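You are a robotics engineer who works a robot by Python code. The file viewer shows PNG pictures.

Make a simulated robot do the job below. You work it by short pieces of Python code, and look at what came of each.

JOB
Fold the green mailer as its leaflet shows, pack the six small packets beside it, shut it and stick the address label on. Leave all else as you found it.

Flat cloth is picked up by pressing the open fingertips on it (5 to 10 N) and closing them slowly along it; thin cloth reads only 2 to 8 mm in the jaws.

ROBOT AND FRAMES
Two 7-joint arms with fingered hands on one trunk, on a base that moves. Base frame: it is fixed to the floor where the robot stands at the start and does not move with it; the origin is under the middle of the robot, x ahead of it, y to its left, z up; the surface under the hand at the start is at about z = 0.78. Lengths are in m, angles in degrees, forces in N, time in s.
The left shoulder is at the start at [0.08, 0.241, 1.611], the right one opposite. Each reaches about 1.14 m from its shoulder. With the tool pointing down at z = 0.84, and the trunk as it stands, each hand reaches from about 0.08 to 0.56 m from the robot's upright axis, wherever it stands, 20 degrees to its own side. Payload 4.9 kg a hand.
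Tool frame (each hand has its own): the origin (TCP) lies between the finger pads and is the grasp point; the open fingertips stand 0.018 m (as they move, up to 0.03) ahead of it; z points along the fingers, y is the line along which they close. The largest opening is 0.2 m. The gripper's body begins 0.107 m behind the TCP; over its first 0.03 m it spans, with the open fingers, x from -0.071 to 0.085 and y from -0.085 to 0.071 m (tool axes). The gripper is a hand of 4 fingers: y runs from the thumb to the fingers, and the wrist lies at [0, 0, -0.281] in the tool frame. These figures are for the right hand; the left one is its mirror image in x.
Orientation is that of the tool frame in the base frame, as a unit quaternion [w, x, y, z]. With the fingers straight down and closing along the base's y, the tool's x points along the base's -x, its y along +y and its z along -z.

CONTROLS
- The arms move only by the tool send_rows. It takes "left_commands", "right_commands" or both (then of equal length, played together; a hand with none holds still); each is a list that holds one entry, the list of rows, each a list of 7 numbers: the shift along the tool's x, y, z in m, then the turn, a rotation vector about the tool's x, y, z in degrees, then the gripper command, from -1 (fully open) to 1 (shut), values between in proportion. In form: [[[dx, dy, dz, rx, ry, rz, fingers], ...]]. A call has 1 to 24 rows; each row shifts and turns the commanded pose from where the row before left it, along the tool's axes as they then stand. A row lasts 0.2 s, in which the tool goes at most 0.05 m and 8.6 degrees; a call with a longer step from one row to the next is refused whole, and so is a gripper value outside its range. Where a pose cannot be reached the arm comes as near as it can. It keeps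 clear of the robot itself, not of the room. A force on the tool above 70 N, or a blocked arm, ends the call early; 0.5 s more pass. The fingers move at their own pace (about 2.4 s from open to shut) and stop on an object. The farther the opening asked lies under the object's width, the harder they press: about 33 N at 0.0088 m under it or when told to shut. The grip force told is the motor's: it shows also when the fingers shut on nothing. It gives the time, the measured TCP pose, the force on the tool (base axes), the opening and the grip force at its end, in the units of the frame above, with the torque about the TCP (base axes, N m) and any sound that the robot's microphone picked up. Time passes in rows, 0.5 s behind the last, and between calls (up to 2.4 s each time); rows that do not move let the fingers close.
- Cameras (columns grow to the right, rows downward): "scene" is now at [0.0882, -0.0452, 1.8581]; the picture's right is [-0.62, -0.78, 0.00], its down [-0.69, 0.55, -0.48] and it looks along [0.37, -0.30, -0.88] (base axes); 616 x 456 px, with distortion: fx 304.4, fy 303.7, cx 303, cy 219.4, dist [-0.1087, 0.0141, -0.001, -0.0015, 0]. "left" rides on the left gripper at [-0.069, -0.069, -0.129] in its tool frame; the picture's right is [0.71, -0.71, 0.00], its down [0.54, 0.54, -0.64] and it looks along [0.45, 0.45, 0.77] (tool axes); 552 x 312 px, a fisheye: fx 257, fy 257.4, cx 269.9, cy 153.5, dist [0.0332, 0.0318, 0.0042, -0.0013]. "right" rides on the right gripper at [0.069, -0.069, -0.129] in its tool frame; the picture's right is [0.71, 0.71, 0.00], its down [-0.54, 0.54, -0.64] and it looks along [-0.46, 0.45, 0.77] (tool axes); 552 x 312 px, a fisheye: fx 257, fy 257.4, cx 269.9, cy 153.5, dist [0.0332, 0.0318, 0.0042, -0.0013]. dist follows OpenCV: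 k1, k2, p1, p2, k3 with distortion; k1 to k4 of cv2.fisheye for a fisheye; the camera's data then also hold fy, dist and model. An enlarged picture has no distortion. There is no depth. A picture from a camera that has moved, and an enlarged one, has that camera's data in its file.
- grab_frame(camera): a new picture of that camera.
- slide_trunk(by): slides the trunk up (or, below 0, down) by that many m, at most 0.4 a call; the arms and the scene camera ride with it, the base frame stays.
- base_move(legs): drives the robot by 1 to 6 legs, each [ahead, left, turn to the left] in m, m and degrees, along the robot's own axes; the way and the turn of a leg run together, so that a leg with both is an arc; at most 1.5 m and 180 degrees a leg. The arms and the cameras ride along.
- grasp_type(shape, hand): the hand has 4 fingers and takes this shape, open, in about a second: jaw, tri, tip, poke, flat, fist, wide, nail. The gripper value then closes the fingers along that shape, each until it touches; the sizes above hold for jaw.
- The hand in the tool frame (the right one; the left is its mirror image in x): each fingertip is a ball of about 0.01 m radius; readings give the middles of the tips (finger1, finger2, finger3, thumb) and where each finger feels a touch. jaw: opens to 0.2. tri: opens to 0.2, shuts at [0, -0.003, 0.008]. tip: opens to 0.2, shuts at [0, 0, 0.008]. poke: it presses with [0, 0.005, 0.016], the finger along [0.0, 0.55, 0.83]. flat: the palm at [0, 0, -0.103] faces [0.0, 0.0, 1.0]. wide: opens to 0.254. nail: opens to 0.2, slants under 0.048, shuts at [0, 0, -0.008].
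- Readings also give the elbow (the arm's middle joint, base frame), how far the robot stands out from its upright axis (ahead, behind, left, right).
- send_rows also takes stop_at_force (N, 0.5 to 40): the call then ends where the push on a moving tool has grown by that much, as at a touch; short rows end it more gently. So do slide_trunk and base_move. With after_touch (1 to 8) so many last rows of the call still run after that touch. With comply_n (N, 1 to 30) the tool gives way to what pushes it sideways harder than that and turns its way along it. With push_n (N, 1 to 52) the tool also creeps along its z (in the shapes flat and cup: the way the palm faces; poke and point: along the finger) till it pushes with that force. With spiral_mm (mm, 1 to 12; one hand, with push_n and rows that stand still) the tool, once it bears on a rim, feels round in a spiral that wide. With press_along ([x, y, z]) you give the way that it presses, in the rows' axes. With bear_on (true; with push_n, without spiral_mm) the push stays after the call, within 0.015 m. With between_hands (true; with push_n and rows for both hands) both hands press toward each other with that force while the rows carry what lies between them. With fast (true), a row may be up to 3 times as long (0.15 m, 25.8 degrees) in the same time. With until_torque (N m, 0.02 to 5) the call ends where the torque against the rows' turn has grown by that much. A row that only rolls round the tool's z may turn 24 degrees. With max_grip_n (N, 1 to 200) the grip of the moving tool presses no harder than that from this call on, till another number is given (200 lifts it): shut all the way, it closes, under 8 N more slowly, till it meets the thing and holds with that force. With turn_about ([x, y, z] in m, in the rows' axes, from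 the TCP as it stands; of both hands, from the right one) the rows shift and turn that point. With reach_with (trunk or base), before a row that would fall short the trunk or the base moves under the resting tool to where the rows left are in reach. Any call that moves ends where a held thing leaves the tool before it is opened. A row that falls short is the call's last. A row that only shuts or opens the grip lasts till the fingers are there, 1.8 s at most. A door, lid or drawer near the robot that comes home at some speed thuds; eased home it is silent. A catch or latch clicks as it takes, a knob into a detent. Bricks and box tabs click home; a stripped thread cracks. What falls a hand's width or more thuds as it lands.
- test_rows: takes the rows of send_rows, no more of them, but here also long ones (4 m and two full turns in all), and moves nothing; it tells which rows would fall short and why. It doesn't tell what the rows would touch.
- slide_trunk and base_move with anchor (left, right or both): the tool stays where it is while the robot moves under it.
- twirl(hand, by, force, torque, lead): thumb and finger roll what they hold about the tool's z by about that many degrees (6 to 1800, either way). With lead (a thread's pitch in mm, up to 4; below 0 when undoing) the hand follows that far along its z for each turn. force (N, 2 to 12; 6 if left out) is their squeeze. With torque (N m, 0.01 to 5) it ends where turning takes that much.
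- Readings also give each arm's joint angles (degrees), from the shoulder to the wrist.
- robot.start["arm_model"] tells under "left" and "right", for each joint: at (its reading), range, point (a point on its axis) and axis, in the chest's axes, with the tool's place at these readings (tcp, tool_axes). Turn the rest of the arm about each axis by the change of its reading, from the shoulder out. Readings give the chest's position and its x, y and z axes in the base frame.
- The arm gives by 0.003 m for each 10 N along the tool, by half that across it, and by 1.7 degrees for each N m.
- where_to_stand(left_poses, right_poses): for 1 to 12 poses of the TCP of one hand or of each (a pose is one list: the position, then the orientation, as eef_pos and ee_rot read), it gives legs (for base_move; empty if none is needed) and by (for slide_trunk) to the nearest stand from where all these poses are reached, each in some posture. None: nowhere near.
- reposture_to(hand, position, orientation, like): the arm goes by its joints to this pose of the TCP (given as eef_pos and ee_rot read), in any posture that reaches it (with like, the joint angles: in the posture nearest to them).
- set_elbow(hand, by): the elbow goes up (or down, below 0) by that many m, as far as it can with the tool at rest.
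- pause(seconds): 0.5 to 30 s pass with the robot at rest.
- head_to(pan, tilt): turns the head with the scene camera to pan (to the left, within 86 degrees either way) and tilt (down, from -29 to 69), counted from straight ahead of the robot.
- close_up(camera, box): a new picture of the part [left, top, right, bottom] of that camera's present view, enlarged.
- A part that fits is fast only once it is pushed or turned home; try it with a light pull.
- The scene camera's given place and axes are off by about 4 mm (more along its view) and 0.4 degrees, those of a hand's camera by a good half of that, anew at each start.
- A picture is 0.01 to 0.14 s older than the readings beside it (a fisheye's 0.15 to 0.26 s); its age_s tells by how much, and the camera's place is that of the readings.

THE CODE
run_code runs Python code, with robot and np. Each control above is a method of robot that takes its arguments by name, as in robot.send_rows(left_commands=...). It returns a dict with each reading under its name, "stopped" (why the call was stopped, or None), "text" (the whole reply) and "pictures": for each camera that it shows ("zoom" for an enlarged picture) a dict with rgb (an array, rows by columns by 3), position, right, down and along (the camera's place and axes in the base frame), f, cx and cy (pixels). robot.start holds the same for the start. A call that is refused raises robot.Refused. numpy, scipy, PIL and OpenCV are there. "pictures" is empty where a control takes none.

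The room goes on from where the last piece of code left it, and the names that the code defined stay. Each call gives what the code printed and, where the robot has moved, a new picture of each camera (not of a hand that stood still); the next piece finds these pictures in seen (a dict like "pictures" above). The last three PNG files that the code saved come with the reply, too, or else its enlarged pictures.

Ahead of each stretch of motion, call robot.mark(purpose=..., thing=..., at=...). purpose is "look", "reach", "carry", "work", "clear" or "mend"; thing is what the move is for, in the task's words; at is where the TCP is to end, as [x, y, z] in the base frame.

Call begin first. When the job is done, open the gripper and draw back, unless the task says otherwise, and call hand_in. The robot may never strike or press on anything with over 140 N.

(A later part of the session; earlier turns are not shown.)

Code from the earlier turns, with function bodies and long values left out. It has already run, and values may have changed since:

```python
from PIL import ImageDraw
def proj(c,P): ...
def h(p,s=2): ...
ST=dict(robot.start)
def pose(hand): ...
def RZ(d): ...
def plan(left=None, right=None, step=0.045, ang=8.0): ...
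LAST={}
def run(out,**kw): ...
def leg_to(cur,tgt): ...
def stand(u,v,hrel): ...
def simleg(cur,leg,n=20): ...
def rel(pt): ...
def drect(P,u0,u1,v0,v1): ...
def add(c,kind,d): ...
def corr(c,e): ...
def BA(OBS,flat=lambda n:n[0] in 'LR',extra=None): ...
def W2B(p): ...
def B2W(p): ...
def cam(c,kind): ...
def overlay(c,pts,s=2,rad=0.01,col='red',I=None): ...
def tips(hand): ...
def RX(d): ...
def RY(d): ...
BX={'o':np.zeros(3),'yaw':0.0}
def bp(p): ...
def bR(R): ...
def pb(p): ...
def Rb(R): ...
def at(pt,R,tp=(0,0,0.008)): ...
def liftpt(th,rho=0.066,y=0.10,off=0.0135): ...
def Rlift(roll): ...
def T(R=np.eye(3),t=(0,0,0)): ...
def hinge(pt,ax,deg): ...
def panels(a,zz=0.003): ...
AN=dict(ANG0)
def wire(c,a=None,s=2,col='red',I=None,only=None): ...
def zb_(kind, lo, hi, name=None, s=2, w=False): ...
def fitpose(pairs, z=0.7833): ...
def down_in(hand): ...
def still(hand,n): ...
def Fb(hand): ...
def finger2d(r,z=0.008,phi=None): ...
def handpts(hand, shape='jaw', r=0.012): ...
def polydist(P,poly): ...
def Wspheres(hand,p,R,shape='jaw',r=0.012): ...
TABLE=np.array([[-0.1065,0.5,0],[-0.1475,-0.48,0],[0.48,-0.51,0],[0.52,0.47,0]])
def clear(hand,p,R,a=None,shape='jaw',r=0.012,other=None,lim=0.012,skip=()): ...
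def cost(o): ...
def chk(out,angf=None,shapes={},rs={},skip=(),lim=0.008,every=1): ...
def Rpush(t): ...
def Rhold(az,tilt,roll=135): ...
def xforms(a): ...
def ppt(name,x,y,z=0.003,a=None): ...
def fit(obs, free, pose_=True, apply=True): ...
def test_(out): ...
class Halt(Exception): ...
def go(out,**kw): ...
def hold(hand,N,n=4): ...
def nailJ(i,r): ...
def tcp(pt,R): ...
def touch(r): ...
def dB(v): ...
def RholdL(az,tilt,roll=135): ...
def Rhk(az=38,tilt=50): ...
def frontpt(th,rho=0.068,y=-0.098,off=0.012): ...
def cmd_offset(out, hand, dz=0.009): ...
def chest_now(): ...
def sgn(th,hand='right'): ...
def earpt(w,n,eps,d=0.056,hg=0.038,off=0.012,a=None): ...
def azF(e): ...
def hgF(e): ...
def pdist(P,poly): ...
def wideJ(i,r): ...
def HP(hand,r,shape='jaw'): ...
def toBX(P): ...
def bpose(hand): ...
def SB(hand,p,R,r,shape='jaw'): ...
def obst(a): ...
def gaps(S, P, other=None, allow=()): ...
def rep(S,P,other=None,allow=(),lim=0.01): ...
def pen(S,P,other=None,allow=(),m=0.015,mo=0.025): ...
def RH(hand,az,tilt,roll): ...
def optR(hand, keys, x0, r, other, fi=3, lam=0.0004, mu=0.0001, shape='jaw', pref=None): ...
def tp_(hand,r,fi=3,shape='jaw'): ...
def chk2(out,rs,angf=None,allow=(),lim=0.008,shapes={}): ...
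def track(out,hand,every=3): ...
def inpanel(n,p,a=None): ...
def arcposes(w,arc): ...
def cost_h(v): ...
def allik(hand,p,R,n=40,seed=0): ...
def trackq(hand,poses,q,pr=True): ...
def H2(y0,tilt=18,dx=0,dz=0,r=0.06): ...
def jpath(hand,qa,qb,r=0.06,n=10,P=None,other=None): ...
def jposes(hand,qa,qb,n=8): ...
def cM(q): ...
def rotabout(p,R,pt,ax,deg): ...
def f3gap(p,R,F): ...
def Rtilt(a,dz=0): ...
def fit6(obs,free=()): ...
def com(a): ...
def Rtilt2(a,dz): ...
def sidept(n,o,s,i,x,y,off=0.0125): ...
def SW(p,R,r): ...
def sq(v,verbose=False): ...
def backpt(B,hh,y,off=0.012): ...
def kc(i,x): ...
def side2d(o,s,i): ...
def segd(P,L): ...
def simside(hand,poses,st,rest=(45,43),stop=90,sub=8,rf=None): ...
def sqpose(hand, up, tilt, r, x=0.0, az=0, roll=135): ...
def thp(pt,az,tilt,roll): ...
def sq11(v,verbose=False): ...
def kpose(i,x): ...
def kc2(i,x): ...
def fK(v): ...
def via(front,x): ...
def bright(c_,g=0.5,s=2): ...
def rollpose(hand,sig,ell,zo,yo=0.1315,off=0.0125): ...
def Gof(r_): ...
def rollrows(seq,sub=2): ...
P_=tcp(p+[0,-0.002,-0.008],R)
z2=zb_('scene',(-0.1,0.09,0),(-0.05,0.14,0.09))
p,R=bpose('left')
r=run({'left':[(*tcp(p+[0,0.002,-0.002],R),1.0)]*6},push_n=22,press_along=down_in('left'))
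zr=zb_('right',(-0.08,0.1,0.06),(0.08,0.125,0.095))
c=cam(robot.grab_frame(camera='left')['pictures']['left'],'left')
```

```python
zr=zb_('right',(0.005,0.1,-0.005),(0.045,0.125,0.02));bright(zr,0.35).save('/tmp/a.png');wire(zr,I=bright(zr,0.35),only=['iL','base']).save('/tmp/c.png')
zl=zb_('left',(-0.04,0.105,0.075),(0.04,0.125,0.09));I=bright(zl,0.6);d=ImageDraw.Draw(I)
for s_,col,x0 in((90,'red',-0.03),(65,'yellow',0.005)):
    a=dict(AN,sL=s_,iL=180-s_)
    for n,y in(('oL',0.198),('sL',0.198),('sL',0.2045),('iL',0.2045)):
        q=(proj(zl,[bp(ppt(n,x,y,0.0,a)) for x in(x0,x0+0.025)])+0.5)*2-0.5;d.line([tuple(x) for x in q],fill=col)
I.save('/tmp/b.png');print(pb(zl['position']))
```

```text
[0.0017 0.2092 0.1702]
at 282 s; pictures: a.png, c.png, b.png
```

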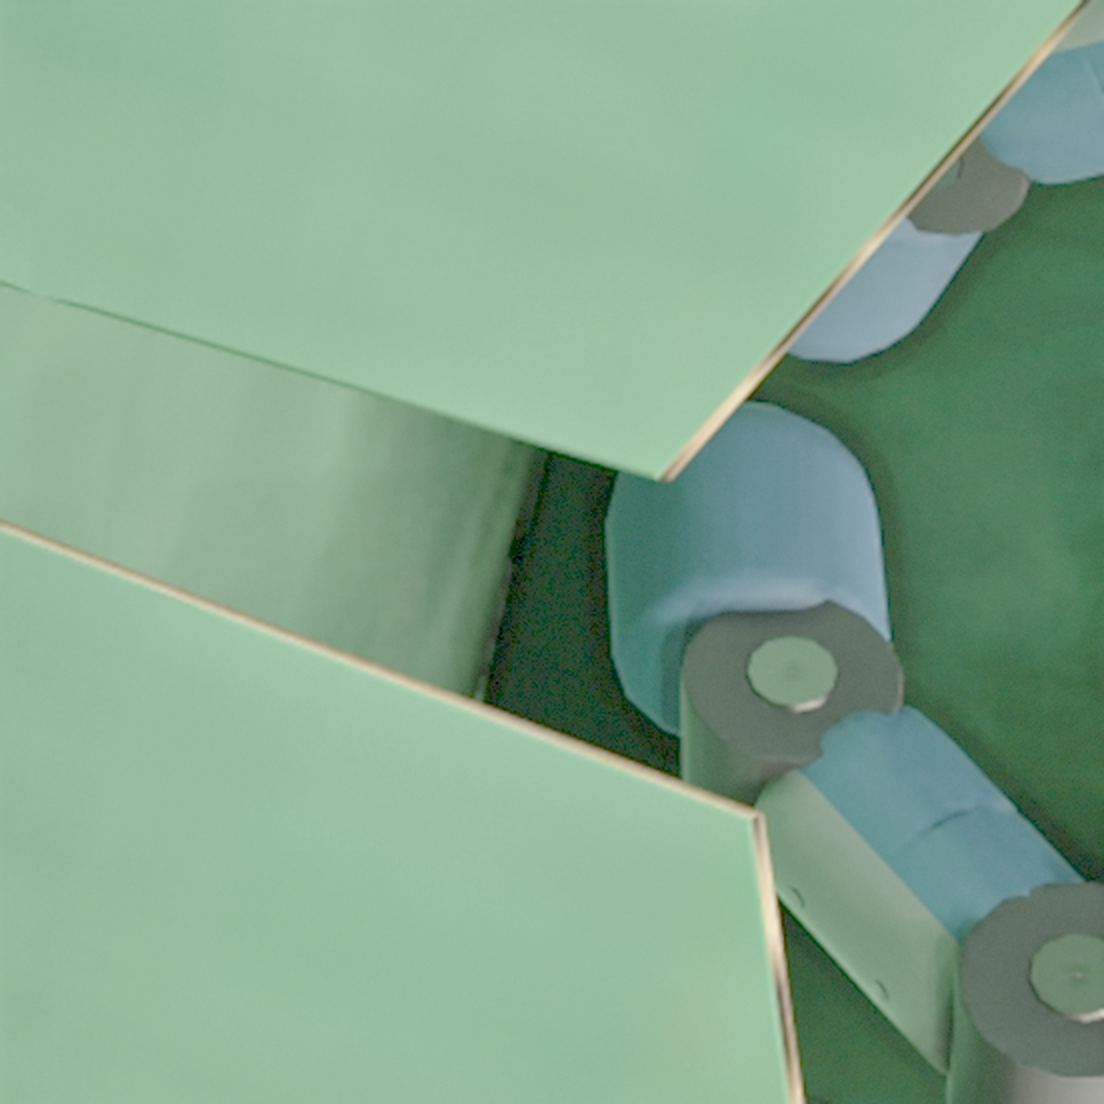

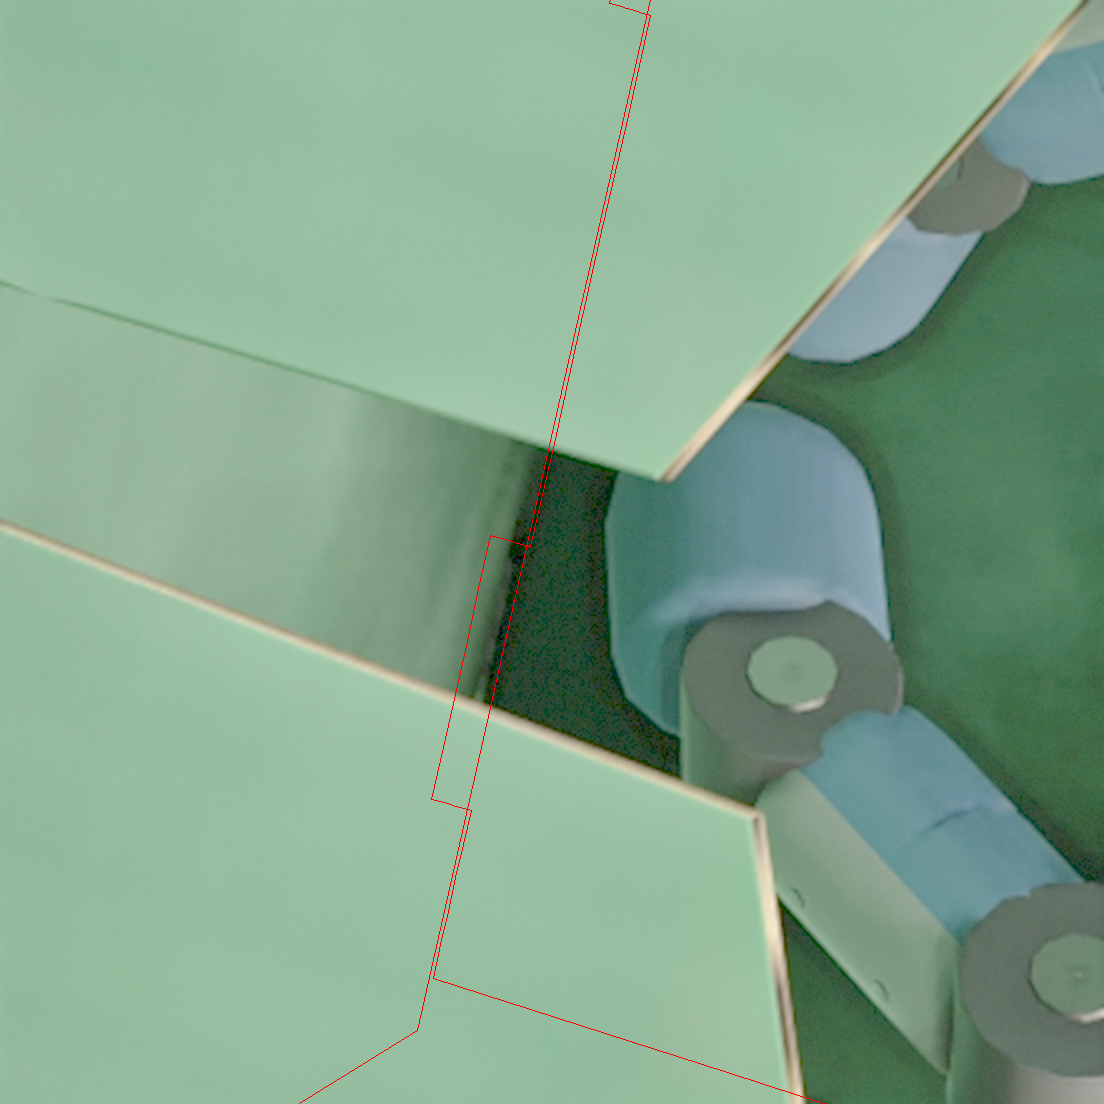

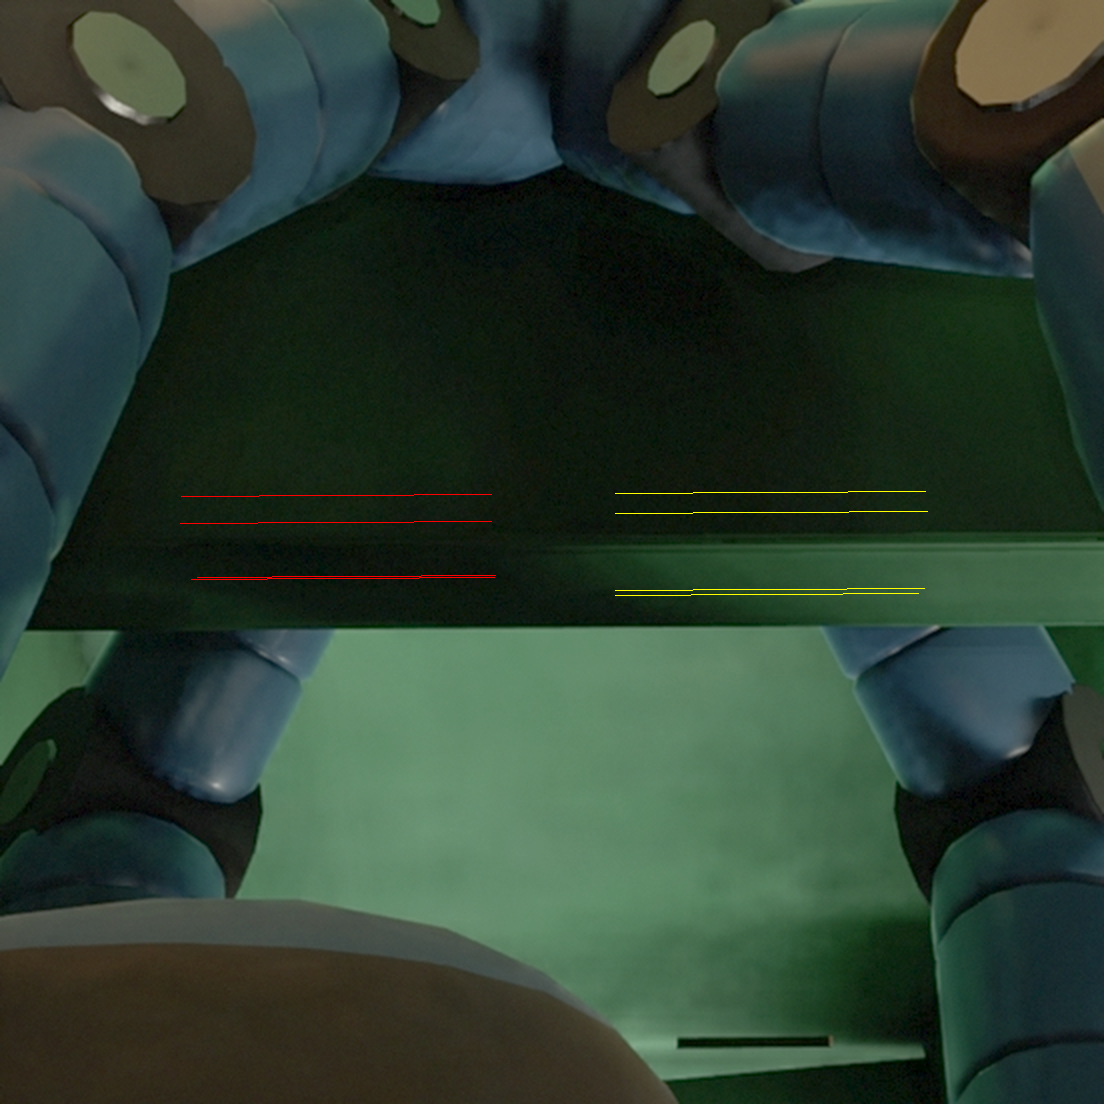

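```python
p,R=bpose('left');pv=pb(tips('left')).mean(0)
o={'left':[(*tcp(*rotabout(p,R,pv,[1,0,0],a)),1.0) for a in(0,0,3,6,9,12,12,12)]}
print(Rb(o['left'][-1][1])[:,2])
r=go(o,push_n=38,press_along=down_in('left'))
print([l for l in r['text'].split('\n') if not l.startswith(('right','chest','head','stands','robot','trunk'))][:22])
print(pb(tips('left')).round(4),Fb('left'),Fb('right'))
zr=zb_('right',(0.005,0.1,-0.005),(0.045,0.125,0.02));bright(zr,0.35).save('/tmp/a.png')
zl=zb_('left',(-0.04,0.105,0.075),(0.04,0.125,0.09));I=bright(zl,0.6);d=ImageDraw.Draw(I)
for s_,col,x0 in((90,'red',-0.03),(65,'yellow',0.005)):
    a=dict(AN,sL=s_,iL=180-s_)
    for n,y in(('oL',0.198),('sL',0.198),('sL',0.2045),('iL',0.2045)):
        q=(proj(zl,[bp(ppt(n,x,y,0.0,a)) for x in(x0,x0+0.025)])+0.5)*2-0.5;d.line([tuple(x) for x in q],fill=col)
I.save('/tmp/b.png')
```

```text
[ 0.0062  0.2961 -0.9551]
left err mm [  0.7  -0.3 -11.9] deg 0.16
left p [ 0.6954 -0.8081  0.7983] F [-0.5, -3.7, 32.7] T [0.27, -0.17, -0.11] w 0.0274 32.8 q [38.0, 60.1, -125.4, 103.8, 48.3, -85.5, -46.7] el [0.655, -1.0997, 1.244]
  > left_touch: [-, [0.0037, 0.0143, 0.0039], [0.0142, 0.004, 0.0055], -]
  > right_touch: [-, -, [-0.1026, -0.0027, 0.0122], [-0.0059, -0.117, 0.0147]]
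  > heard: click, click
['time_s: 283.5', 'left_eef_pos: [0.6954, -0.8081, 0.7983]', 'left_ee_rot: [0.032, 0.511, 0.846, -0.146]', 'left_force: [-0.5, -3.7, 32.7]', 'left_mean force: [-0.88, -3.62, 32.64]', 'left_wrist_torque: [0.27, -0.17, -0.11]', 'left_gripper_width: 0.0274', 'left_grasp_force: 32.8', 'left_shape: jaw', 'left_fingertips: [[-0.0082, 0.0022, 0.0049], [0.008, 0.0198, -0.0055], [0.0198, 0.0083, -0.0045], [0.0004, -0.0069, 0.0041]]', 'left_touch: [-, [0.0037, 0.0143, 0.0039], [0.0142, 0.004, 0.0055], -]', 'left_joint angles: [38.0, 60.1, -125.4, 103.8, 48.3, -85.5, -46.7]', 'left_elbow: [0.655, -1.0997, 1.244]', "left joints allow a turn about the tool's z of: [140.0, -270.0]", 'heard: click, click']
[[-0.0059  0.1246  0.0148]
 [-0.007   0.0987  0.0177]
 [ 0.0095  0.0988  0.0168]
 [ 0.0066  0.1247  0.0158]] [-0.6149  3.6826 32.7   ] [ 2.1453  1.1864 10.3   ]
at 284 s; pictures: scene, left, a.png, b.png
```

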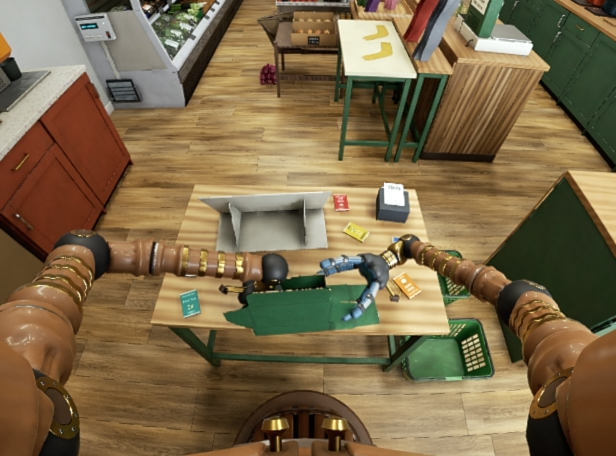

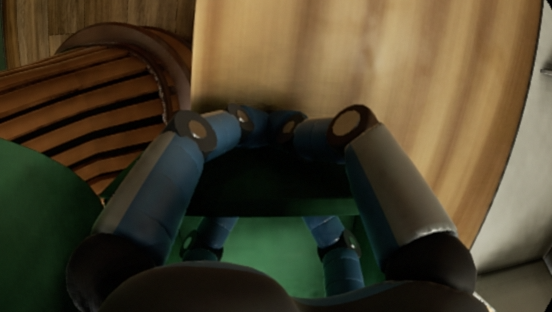

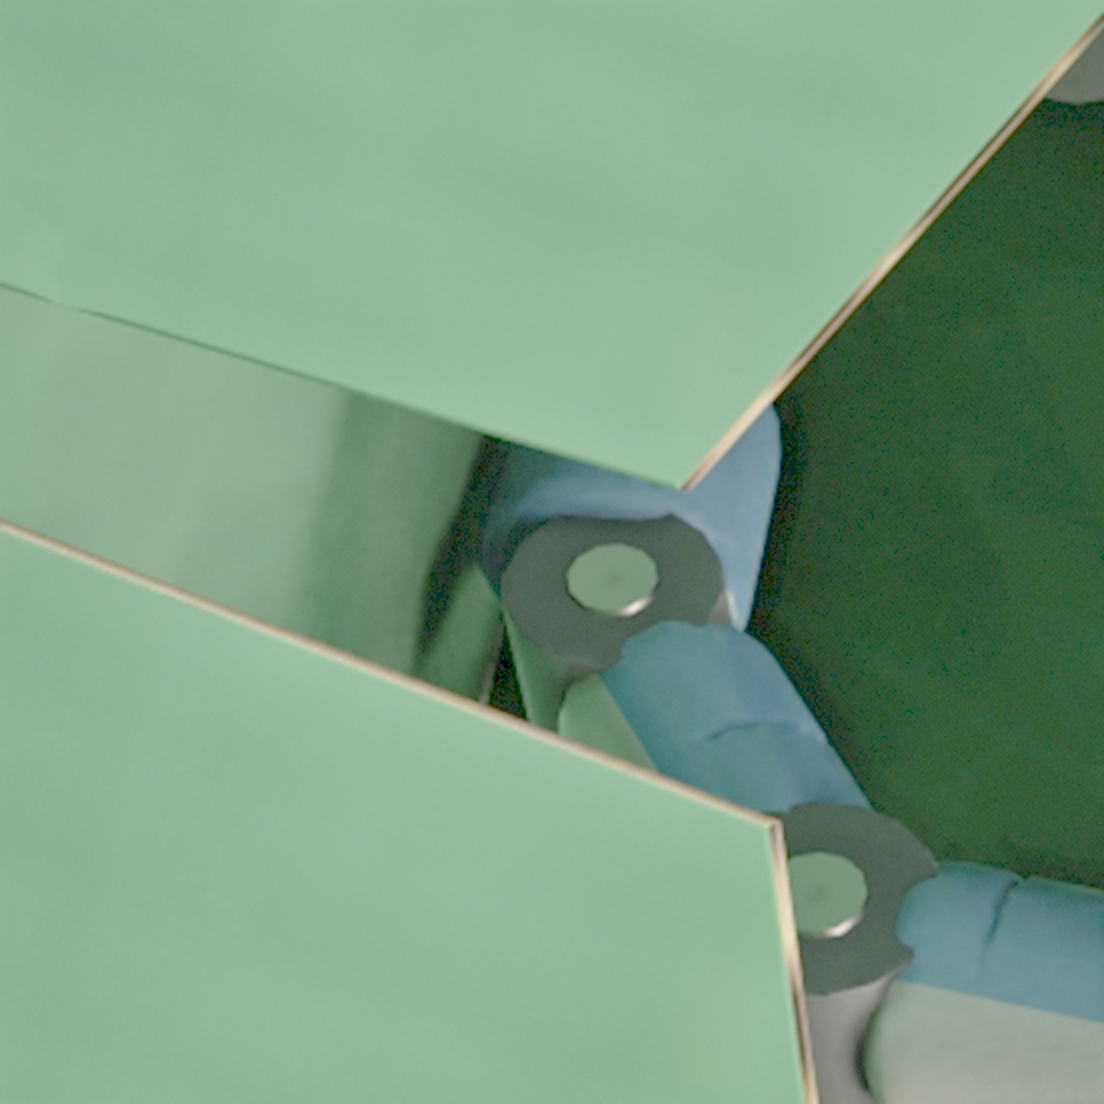

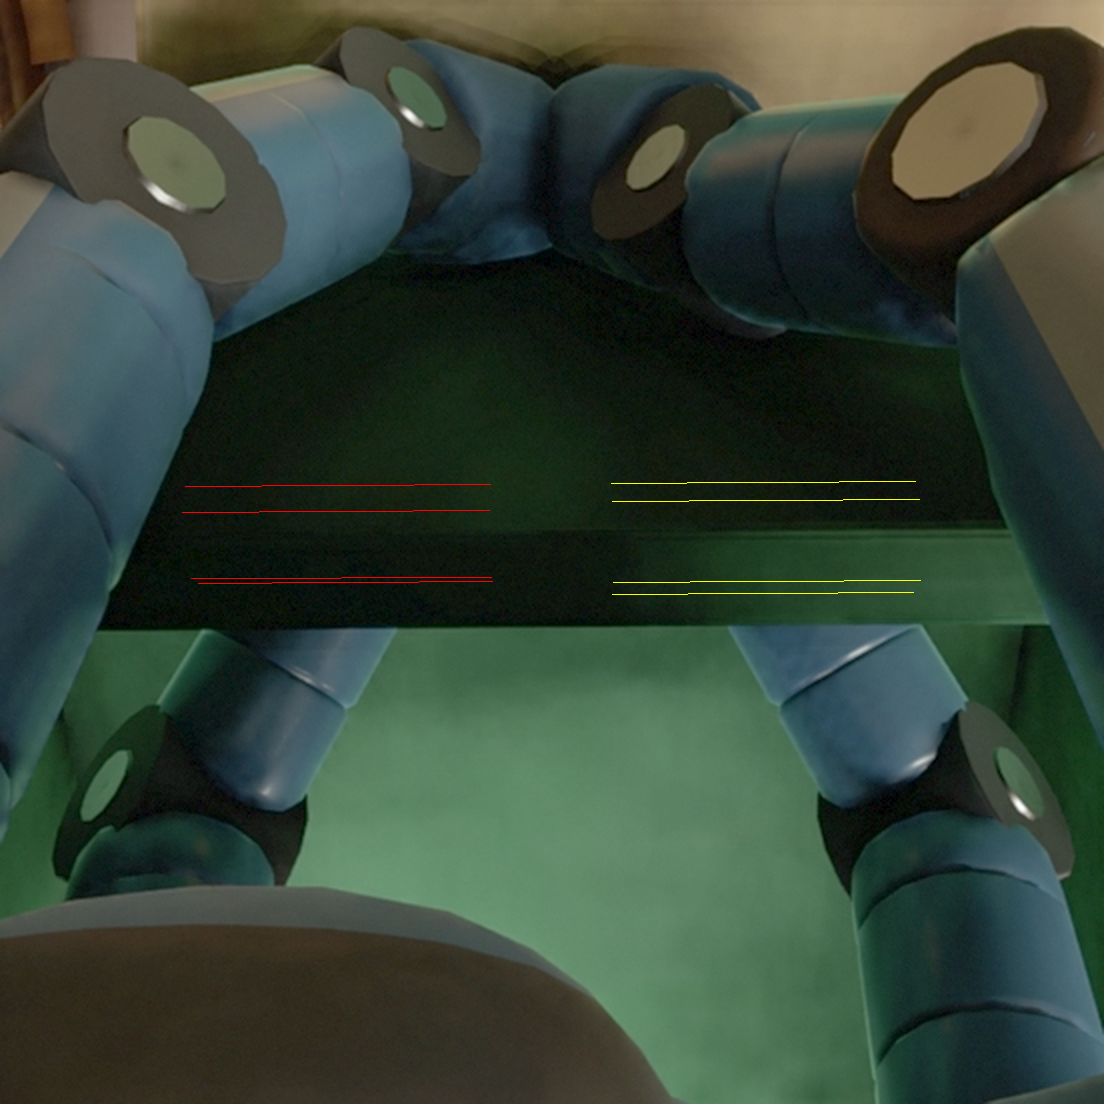

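```python
AN.update(sL=90,iL=90,oL=90,dR=3)
pR,RR=bpose('right');pL,RL=bpose('left');ax=-RR[:,2]
wr=[(*tcp(pR+[0,0,0.02],RR),-1.0),(*tcp(pR+[-0.004,0,0.024]+ax*0.03,RR),-1.0),(*tcp(pR+[-0.015,0,0.024]+ax*0.075,Rhold(18,76,70)),-1.0)]
o=plan(right=wr,step=0.025);n=len(o['right'])
o['left']=[(*tcp(pL+[0,0,0.0105*min(1,(i+1)/2)],RL),1.0) for i in range(n)]
chk2(o,{'left':0.015,'right':0.11},allow=[(n_,i) for n_ in('oL','iL','eFL','eBL','base','table') for i in range(4)],lim=0.004)
robot.mark(purpose='clear',thing='front and back walls of the mailer',at=wr[-1][0].tolist())
r=go(o)
print(pb(tips('left')).round(4),pb(tips('right')).round(4),Fb('left'),Fb('right'))
z=zb_('scene',(-0.2,-0.3,0),(0.17,0.25,0.25),'/tmp/a.png',w=True)
cr=cam(robot.grab_frame(camera='right')['pictures']['right'],'right');wire(cr).save('/tmp/c.png')
```

```text
0 [('right', {'F': (-4, 'f3'), 'eFR': (0, 'f3'), 'dR': (-9, 'f1')}), ('left', {'oL': (3, 'th'), 'iL': (3, 'f2')})]
1 [('right', {'F': (0, 'f3'), 'eFR': (0, 'f3'), 'dR': (-4, 'f1')}), ('left', {'oL': (3, 'th'), 'iL': (3, 'f2')})]
2 [('right', {}), ('left', {'oL': (3, 'th'), 'iL': (3, 'f2')})]
3 [('right', {}), ('left', {'oL': (3, 'th'), 'iL': (3, 'f2')})]
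4 [('right', {}), ('left', {'oL': (3, 'th'), 'iL': (3, 'f2')})]
right err mm [-0.5 -1.5 -5.1] deg 0.68
left err mm [ 0.6  0.2 -9.1] deg 0.13
right p [ 0.7747 -0.4878  0.9167] F [0.4, -0.3, -0.5] T [0.01, 0.03, 0.01] w 0.1997 0.0 q [62.1, 51.8, -110.1, 70.1, 134.0, -82.6, -97.5] el [1.1294, -0.2416, 1.2015]
left p [ 0.696  -0.8079  0.7997] F [0.1, -1.7, 5.4] T [0.22, -0.08, -0.1] w 0.0266 33.0 q [38.1, 60.1, -125.4, 104.3, 48.3, -85.8, -46.4] el [0.6574, -1.099, 1.2467]
  > left_touch: [-, [0.0048, 0.0152, 0.0046], [0.0144, 0.0056, 0.0062], -]
[[-0.0068  0.1236  0.0163]
 [-0.0074  0.0987  0.0174]
 [ 0.009   0.0984  0.0182]
 [ 0.0061  0.1244  0.0172]] [[-0.0837 -0.227   0.1699]
 [ 0.0447 -0.1669  0.2358]
 [ 0.1183 -0.1793  0.099 ]
 [-0.0093 -0.2384  0.0341]] [-0.5975  1.5947  5.4   ] [-0.4708  0.1685 -0.5   ]
at 285 s; pictures: scene, right, a.png, c.png
```

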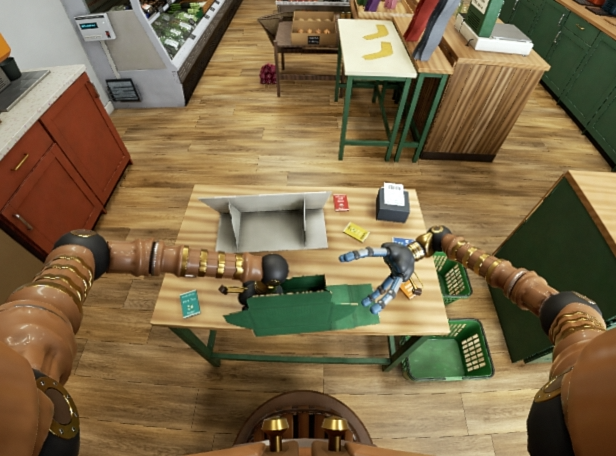

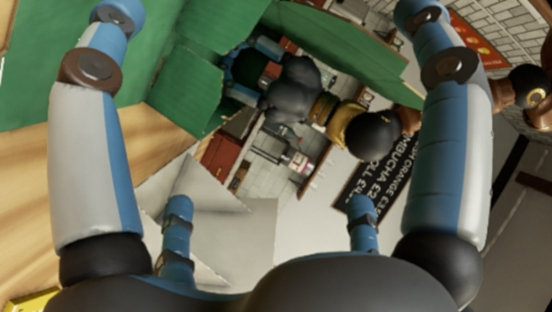

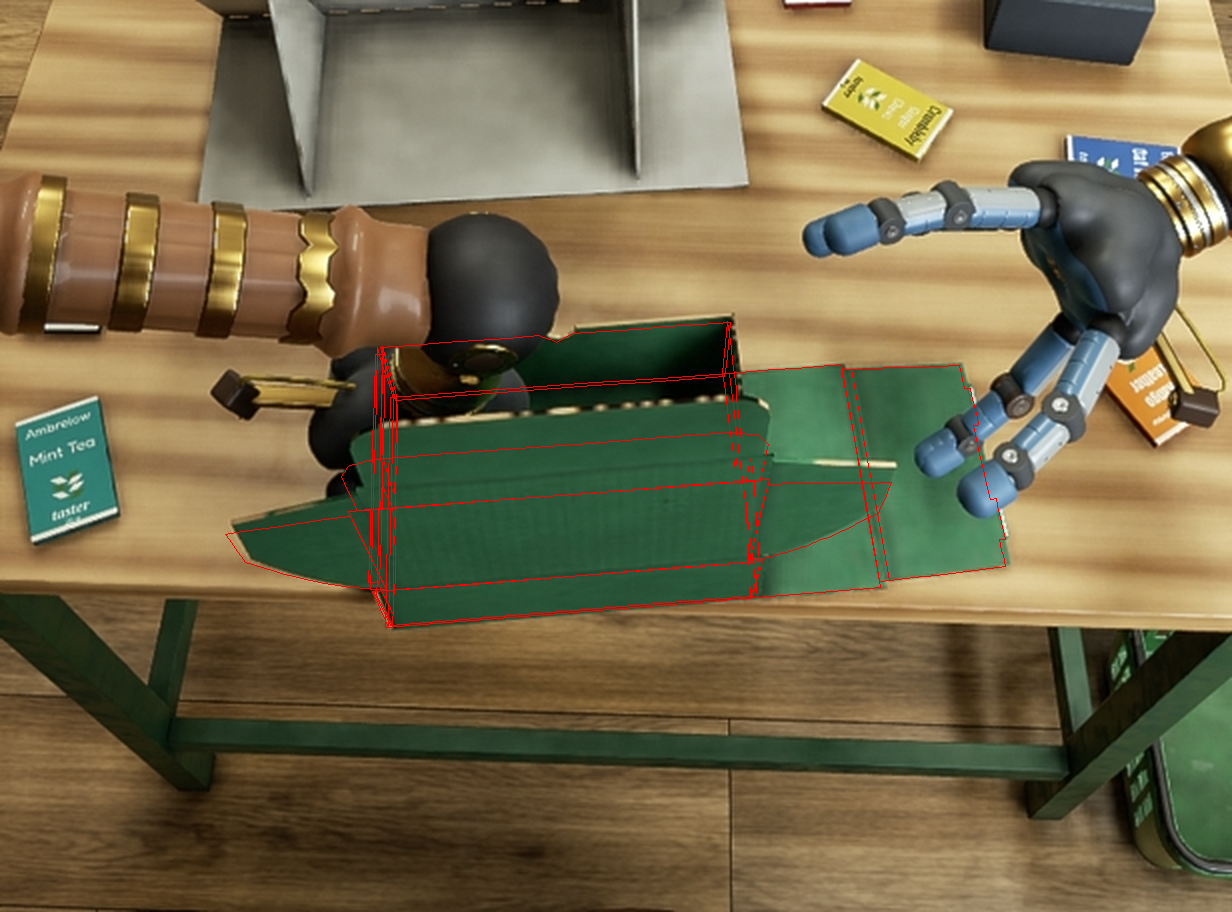

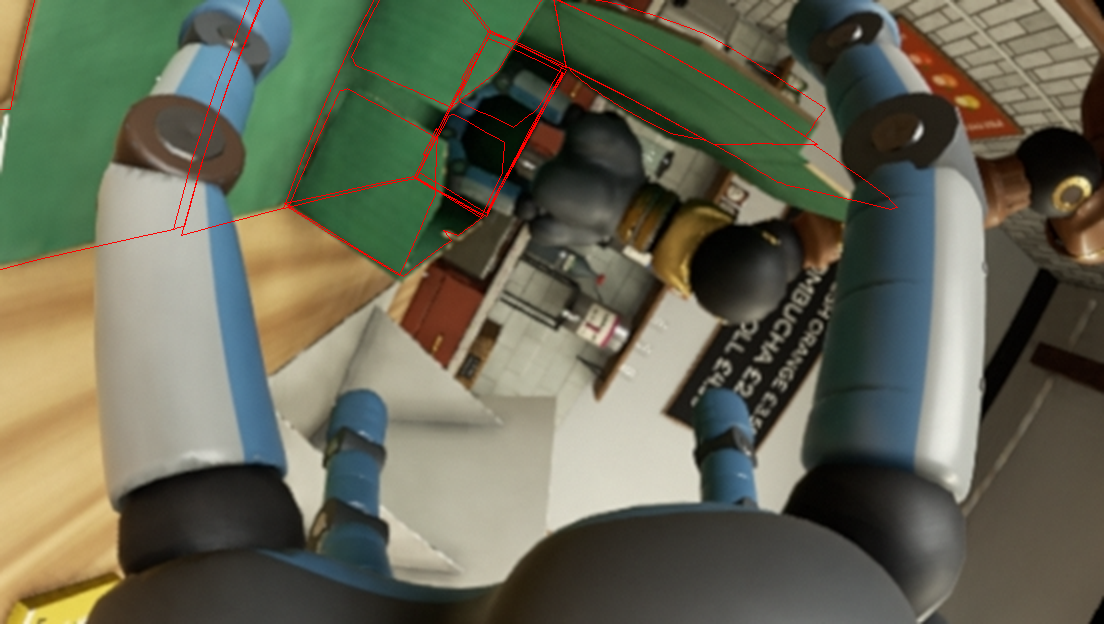

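```python
AN.update(lid=5,B=87,F=87,dR=3)
ch=chest_now();pL,RL=bpose('left');pv=np.array([0,0.1115,0]);dyaw=-12.7;sh=RZ(BX['yaw']).T@np.array([0.036,0,0])
def Lmove(t): p,R=rotabout(pL,RL,pv,[0,0,1],dyaw*t);return (*tcp(p+sh*t+[0,0,0.002*min(1,t*4)],R),1.0)
oL_=[Lmove(t) for t in np.linspace(0,1,9)[1:]]
BX0=dict(BX);BXn={'o':BX['o']+RZ(BX['yaw'])@(pv+sh-RZ(dyaw)@pv),'yaw':BX['yaw']+dyaw}
BX.update(BXn);print(BX,toBX(TABLE).round(4))
T5=tp_('right',0.05,3)
wr=[(*at((-0.085,-0.285,0.04),Rhold(12,60,90),T5),0.2)]
oR2=plan(right=wr,step=0.012,ang=3)['right'];n=len(oR2);print(n)
o={'right':oR2,'left':oL_+[oL_[-1]]*(n-len(oL_))}
track(o,'right',4);track({'left':oL_},'left',7)
Q=trackq('right',[at((-0.09,-0.274,-0.019),Rhold(12,60,90),T5),at((-0.0635,-0.267,-0.018),Rhold(12,60,90),T5)],np.array([90,55,-125,90,115,-62,-108.]))
print(rep(SB('right',np.array([-0.0635,-0.267,-0.018])-Rhold(12,60,90)@T5,Rhold(12,60,90),0.05),obst(AN),lim=0.02))
for i in range(0,n,2):
    t=min(1,(i+1)/8);BX['o']=BX0['o']+(BXn['o']-BX0['o'])*t;BX['yaw']=BX0['yaw']+dyaw*t
    print(i,rep(SB('right',pb(oR2[i][0]),Rb(oR2[i][1]),round(max(0.05,0.11-0.003*i),3)),obst(AN),lim=0.02))
BX.update(BX0);print(test_(o)['text'][:80])
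```

```text
{'o': array([-0.048 ,  0.0329,  0.    ]), 'yaw': np.float64(-9.028417297844445)} [[-0.1311  0.4521  0.    ]
 [-0.0178 -0.5222  0.    ]
 [ 0.6066 -0.4534  0.    ]
 [ 0.4923  0.5208  0.    ]]
14
0 [  64.   52. -111.   72.  133.  -81.  -98.] err 0.0 0.0 elbow [-0.14 -0.6   0.42]
4 [  76.   53. -118.   83.  127.  -73.  -99.] err 0.0 0.0 elbow [-0.2  -0.64  0.42]
8 [  86.   54. -125.   93.  121.  -65. -101.] err 0.0 0.0 elbow [-0.26 -0.67  0.43]
12 [  96.   57. -132.  101.  115.  -58. -103.] err 0.0 0.0 elbow [-0.32 -0.69  0.44]
13 [  98.   57. -134.  102.  114.  -56. -104.] err 0.0 0.0 elbow [-0.34 -0.7   0.44]
0 [  37.   61. -125.  103.   49.  -85.  -48.] err 0.0 0.0 elbow [-0.14  0.38  0.47]
7 [  35.   63. -125.  101.   49.  -82.  -58.] err 0.0 0.0 elbow [-0.13  0.38  0.49]
[  97.   52. -136.   94.  113.  -56. -109.] 0.0 0.0 el [-0.33 -0.67  0.41]
[  94.   51. -132.   92.  113.  -57. -108.] 0.0 0.0 el [-0.31 -0.66  0.4 ]
{'iR': (3, 'th'), 'table': (-31, 'th')}
0 {'iR': (16, 'th'), 'table': (19, 'th')}
2 {'iR': (14, 'th'), 'table': (17, 'th')}
4 {'iR': (12, 'th'), 'table': (15, 'th')}
6 {'iR': (11, 'th'), 'table': (14, 'th')}
8 {'iR': (10, 'th'), 'table': (13, 'th')}
10 {'iR': (9, 'th'), 'table': (14, 'th')}
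12 {'iR': (10, 'th')}
every row is in reach
left fingertips at the last pose, as now bent (base frame)
at 285 s; pictures: scene
```

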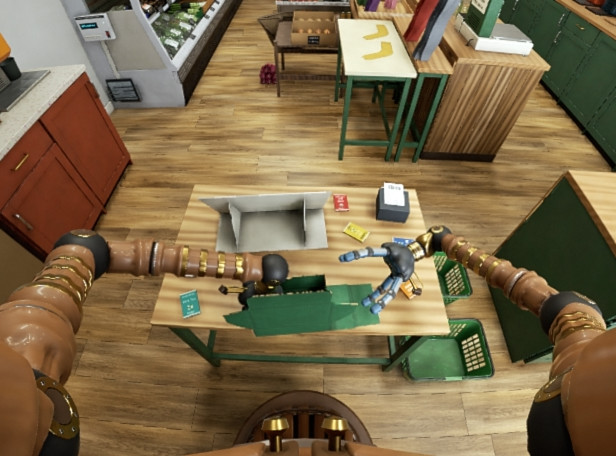

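```python
BX.update(BXn);wr=[(*at((-0.085,-0.285,0.055),Rhold(6,60,90),T5),0.2)];oR2=plan(right=wr,step=0.012,ang=3)['right'];n=len(oR2);BX.update(BX0)
o={'right':oR2,'left':oL_+[oL_[-1]]*(n-len(oL_))}
robot.mark(purpose='carry',thing='mailer (turn it so the right side wall overhangs the table edge)',at=oL_[-1][0].tolist())
r=go(o,max_grip_n=200);BX.update(BXn)
print(pb(tips('left')).round(4),pb(tips('right')).round(4),Fb('left'),Fb('right'))
z=zb_('scene',(-0.2,-0.32,0),(0.17,0.25,0.25),'/tmp/a.png',w=True)
cr=cam(robot.grab_frame(camera='right')['pictures']['right'],'right');wire(cr).save('/tmp/c.png')
c=cam(robot.grab_frame(camera='left')['pictures']['left'],'left');wire(c,I=bright(c,0.7)).save('/tmp/b.png')
```

```text
right err mm [0.9 0.6 0.6] deg 0.4
left err mm [ 1.1 -0.6 -0.6] deg 0.56
right p [ 0.9302 -0.5029  0.8829] F [0.4, -0.8, 0.6] T [-0.04, -0.02, 0.0] w 0.0794 0.0 q [102.0, 59.9, -136.7, 107.5, 114.1, -49.3, -101.2] el [1.3862, -0.2547, 1.2403]
left p [ 0.6621 -0.7949  0.8011] F [-0.7, -0.6, 1.8] T [0.24, -0.13, 0.02] w 0.0264 33.2 q [35.3, 63.3, -125.7, 101.7, 48.7, -81.8, -58.1] el [0.6424, -1.0866, 1.2645]
  > left_touch: [-, [0.0054, 0.0146, 0.0054], [0.0143, 0.0041, 0.0058], -]
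[[-0.0082  0.1236  0.0178]
 [-0.0086  0.0977  0.0192]
 [ 0.0078  0.0986  0.0186]
 [ 0.0047  0.1244  0.0185]] [[-0.1383 -0.2654  0.0994]
 [-0.091  -0.2358  0.1429]
 [-0.039  -0.2559  0.0988]
 [-0.0859 -0.2849  0.0558]] [0.3081 0.8689 1.8   ] [-0.7453  0.4944  0.6   ]
at 289 s; pictures: scene, right, left, a.png, c.png, b.png
```

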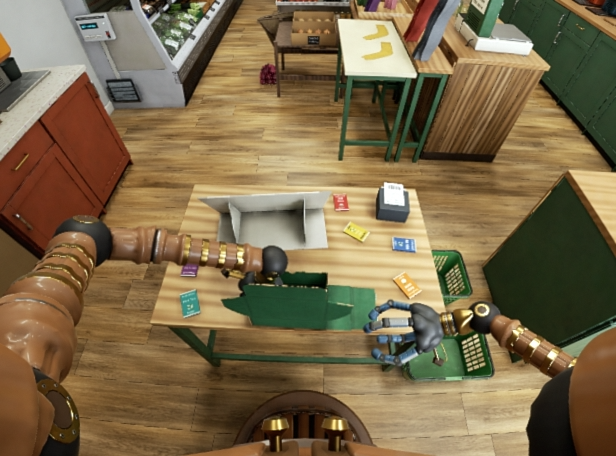

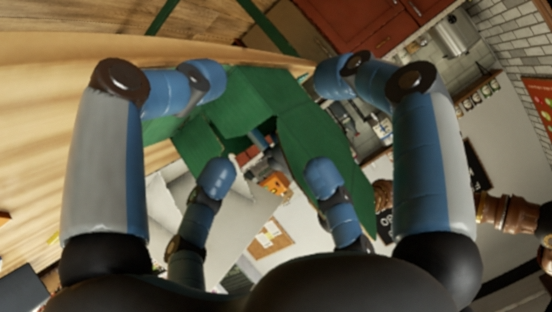

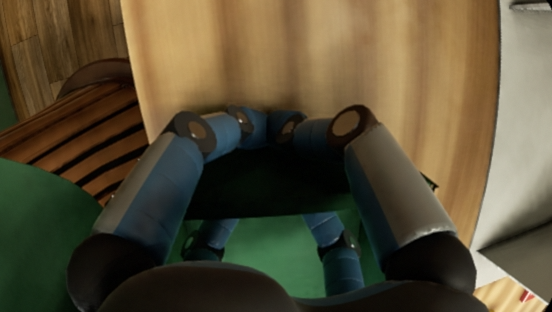

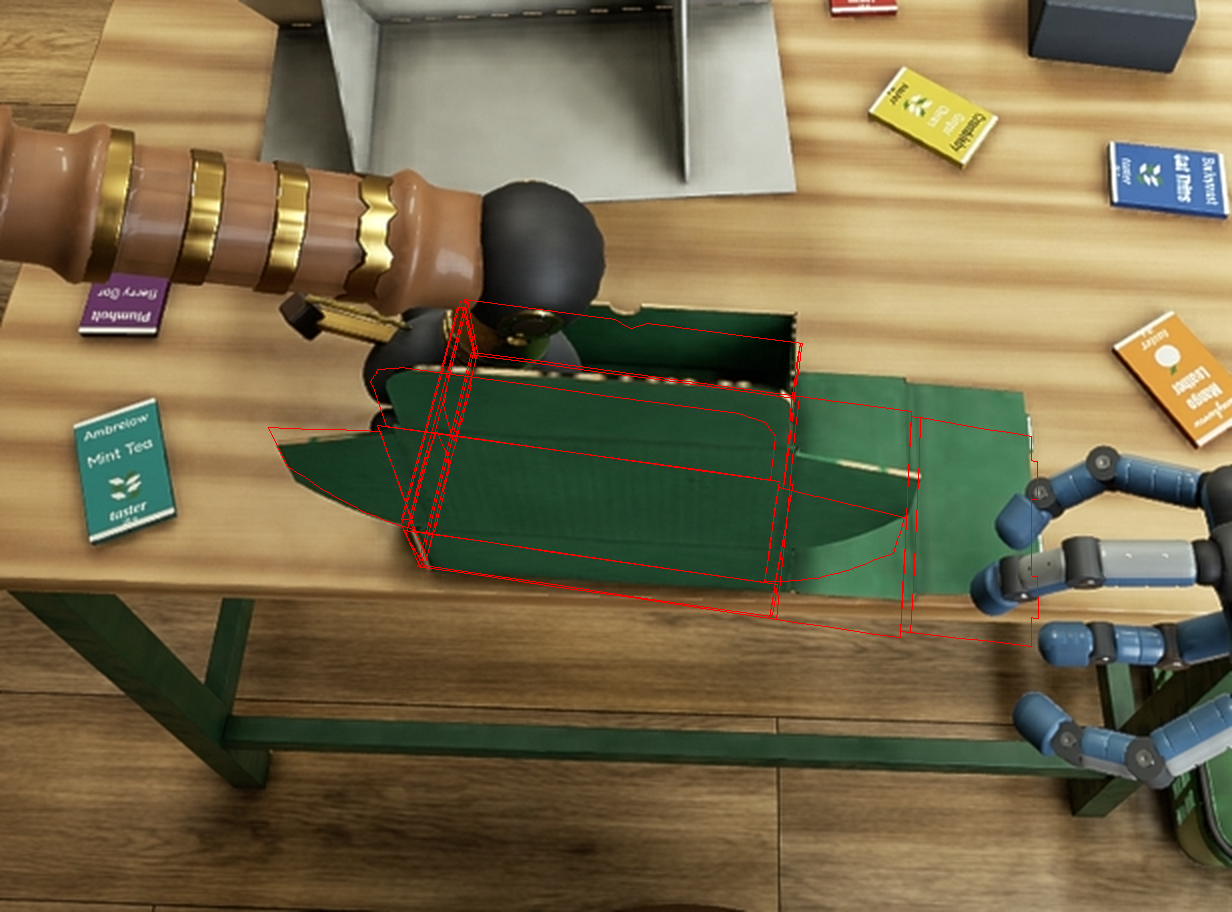

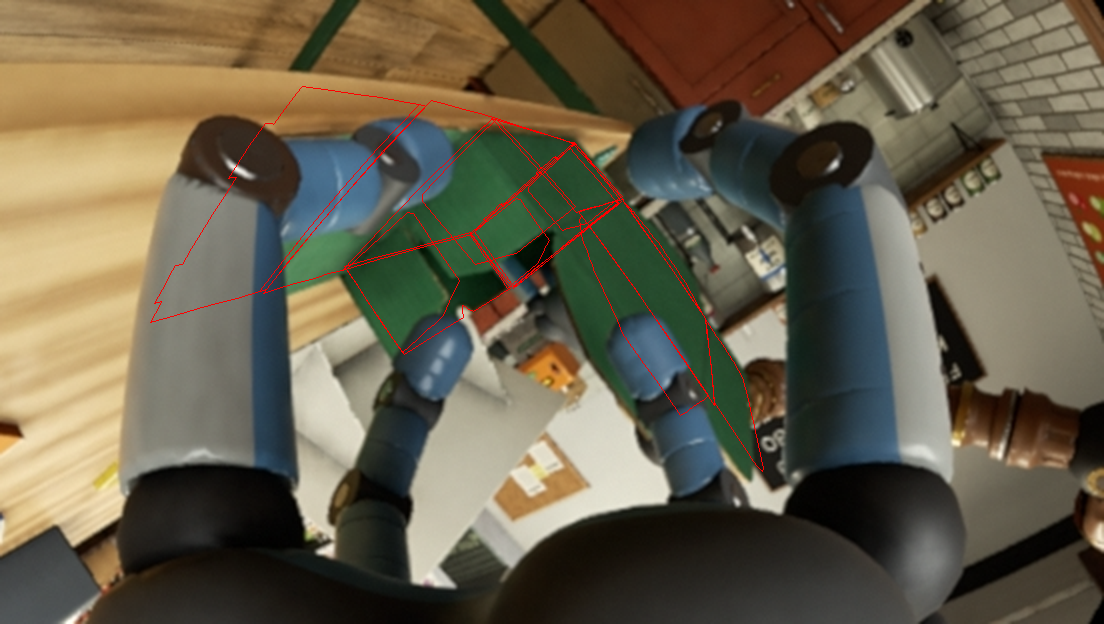

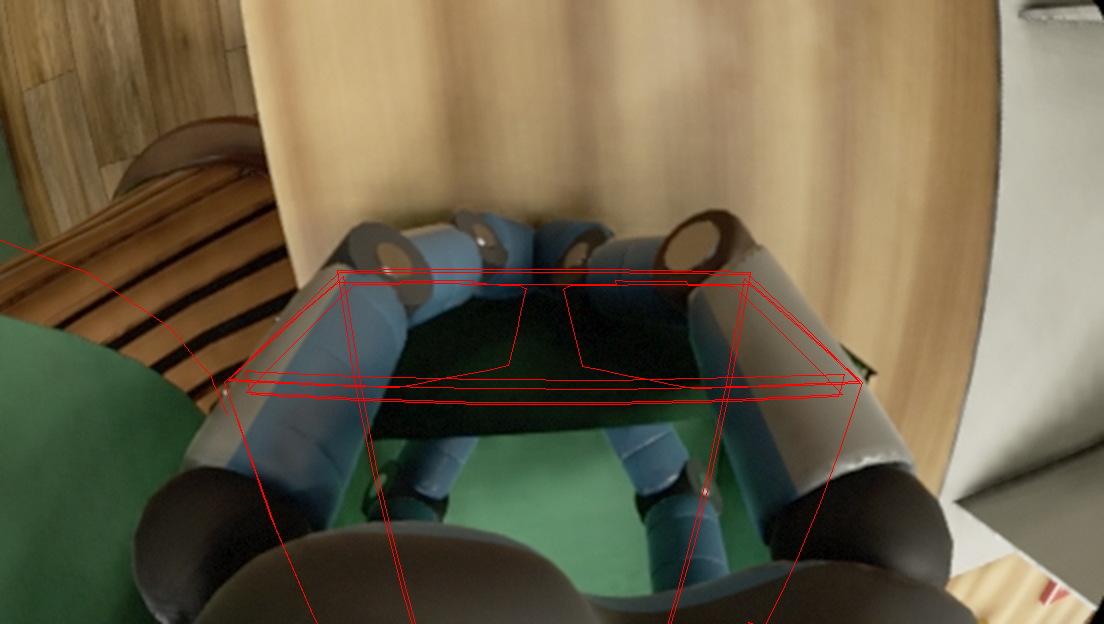

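```python
fit([(z,h((907,377)),'oR',(0.0775,-0.198)),(z,h((1023,393)),'iR',(0.0706,-0.281)),(z,h((909,599)),'oR',(-0.0775,-0.198)),(z,h((424,567)),'base',(-0.0775,0.1185,0)),(z,h((794,313)),'F',(0.155,-0.1155,0.0015)),(z,h((920,477)),'dR',(-0.2733,-0.177,0.0015)),(z,h((277,445)),'dL',(-0.2733,0.177,0.0015))],['lid','F'])
def edge_x(y): t=toBX(TABLE);return np.interp(y,[t[1,1],t[0,1]],[t[1,0],t[0,0]])
print(edge_x(-0.27),edge_x(-0.12),edge_x(0.12))
need=(edge_x(-0.27)+0.0712-0.028)*-1;dyaw=-np.degrees(need/0.385);print(need,dyaw)
pL,RL=bpose('left');pv=pb(tips('left')).mean(0)
o={'left':[(*tcp(*rotabout(pL,RL,pv,[0,0,1],dyaw*t)),1.0) for t in(0.33,0.67,1)]}
assert -8<dyaw<-2
r=go(o)
BX['o']=BX['o']+RZ(BX['yaw'])@(pv*[1,1,0]-RZ(dyaw)@(pv*[1,1,0]));BX['yaw']+=dyaw
z=zb_('scene',(-0.2,-0.32,0),(0.17,0.25,0.25),'/tmp/a.png',w=True)
cr=cam(robot.grab_frame(camera='right')['pictures']['right'],'right');wire(cr).save('/tmp/c.png')
```

```text
pose [-0.0386  0.0313 -4.3995] {'lid': 4.4, 'F': 85.5} res mm [2.1 0.7 1.6 3.2 0.6 2.4 2.1]
-0.07808625864167609 -0.08333440658606629 -0.09173144329709058
0.03488625864167609 -5.191780216025548
left err mm [-2.  -0.4 -0.9] deg 0.15
left p [ 0.6595 -0.7949  0.8002] F [-0.1, 0.6, 3.0] T [0.28, -0.14, 0.18] w 0.0264 33.4 q [34.9, 64.3, -127.0, 102.6, 47.5, -80.6, -61.2] el [0.6374, -1.0848, 1.2728]
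  > left_touch: [-, [0.0055, 0.0146, 0.0069], [0.0154, 0.0036, 0.0059], [0.0075, -0.0181, -0.0197]]
at 290 s; pictures: scene, left, a.png, c.png
```

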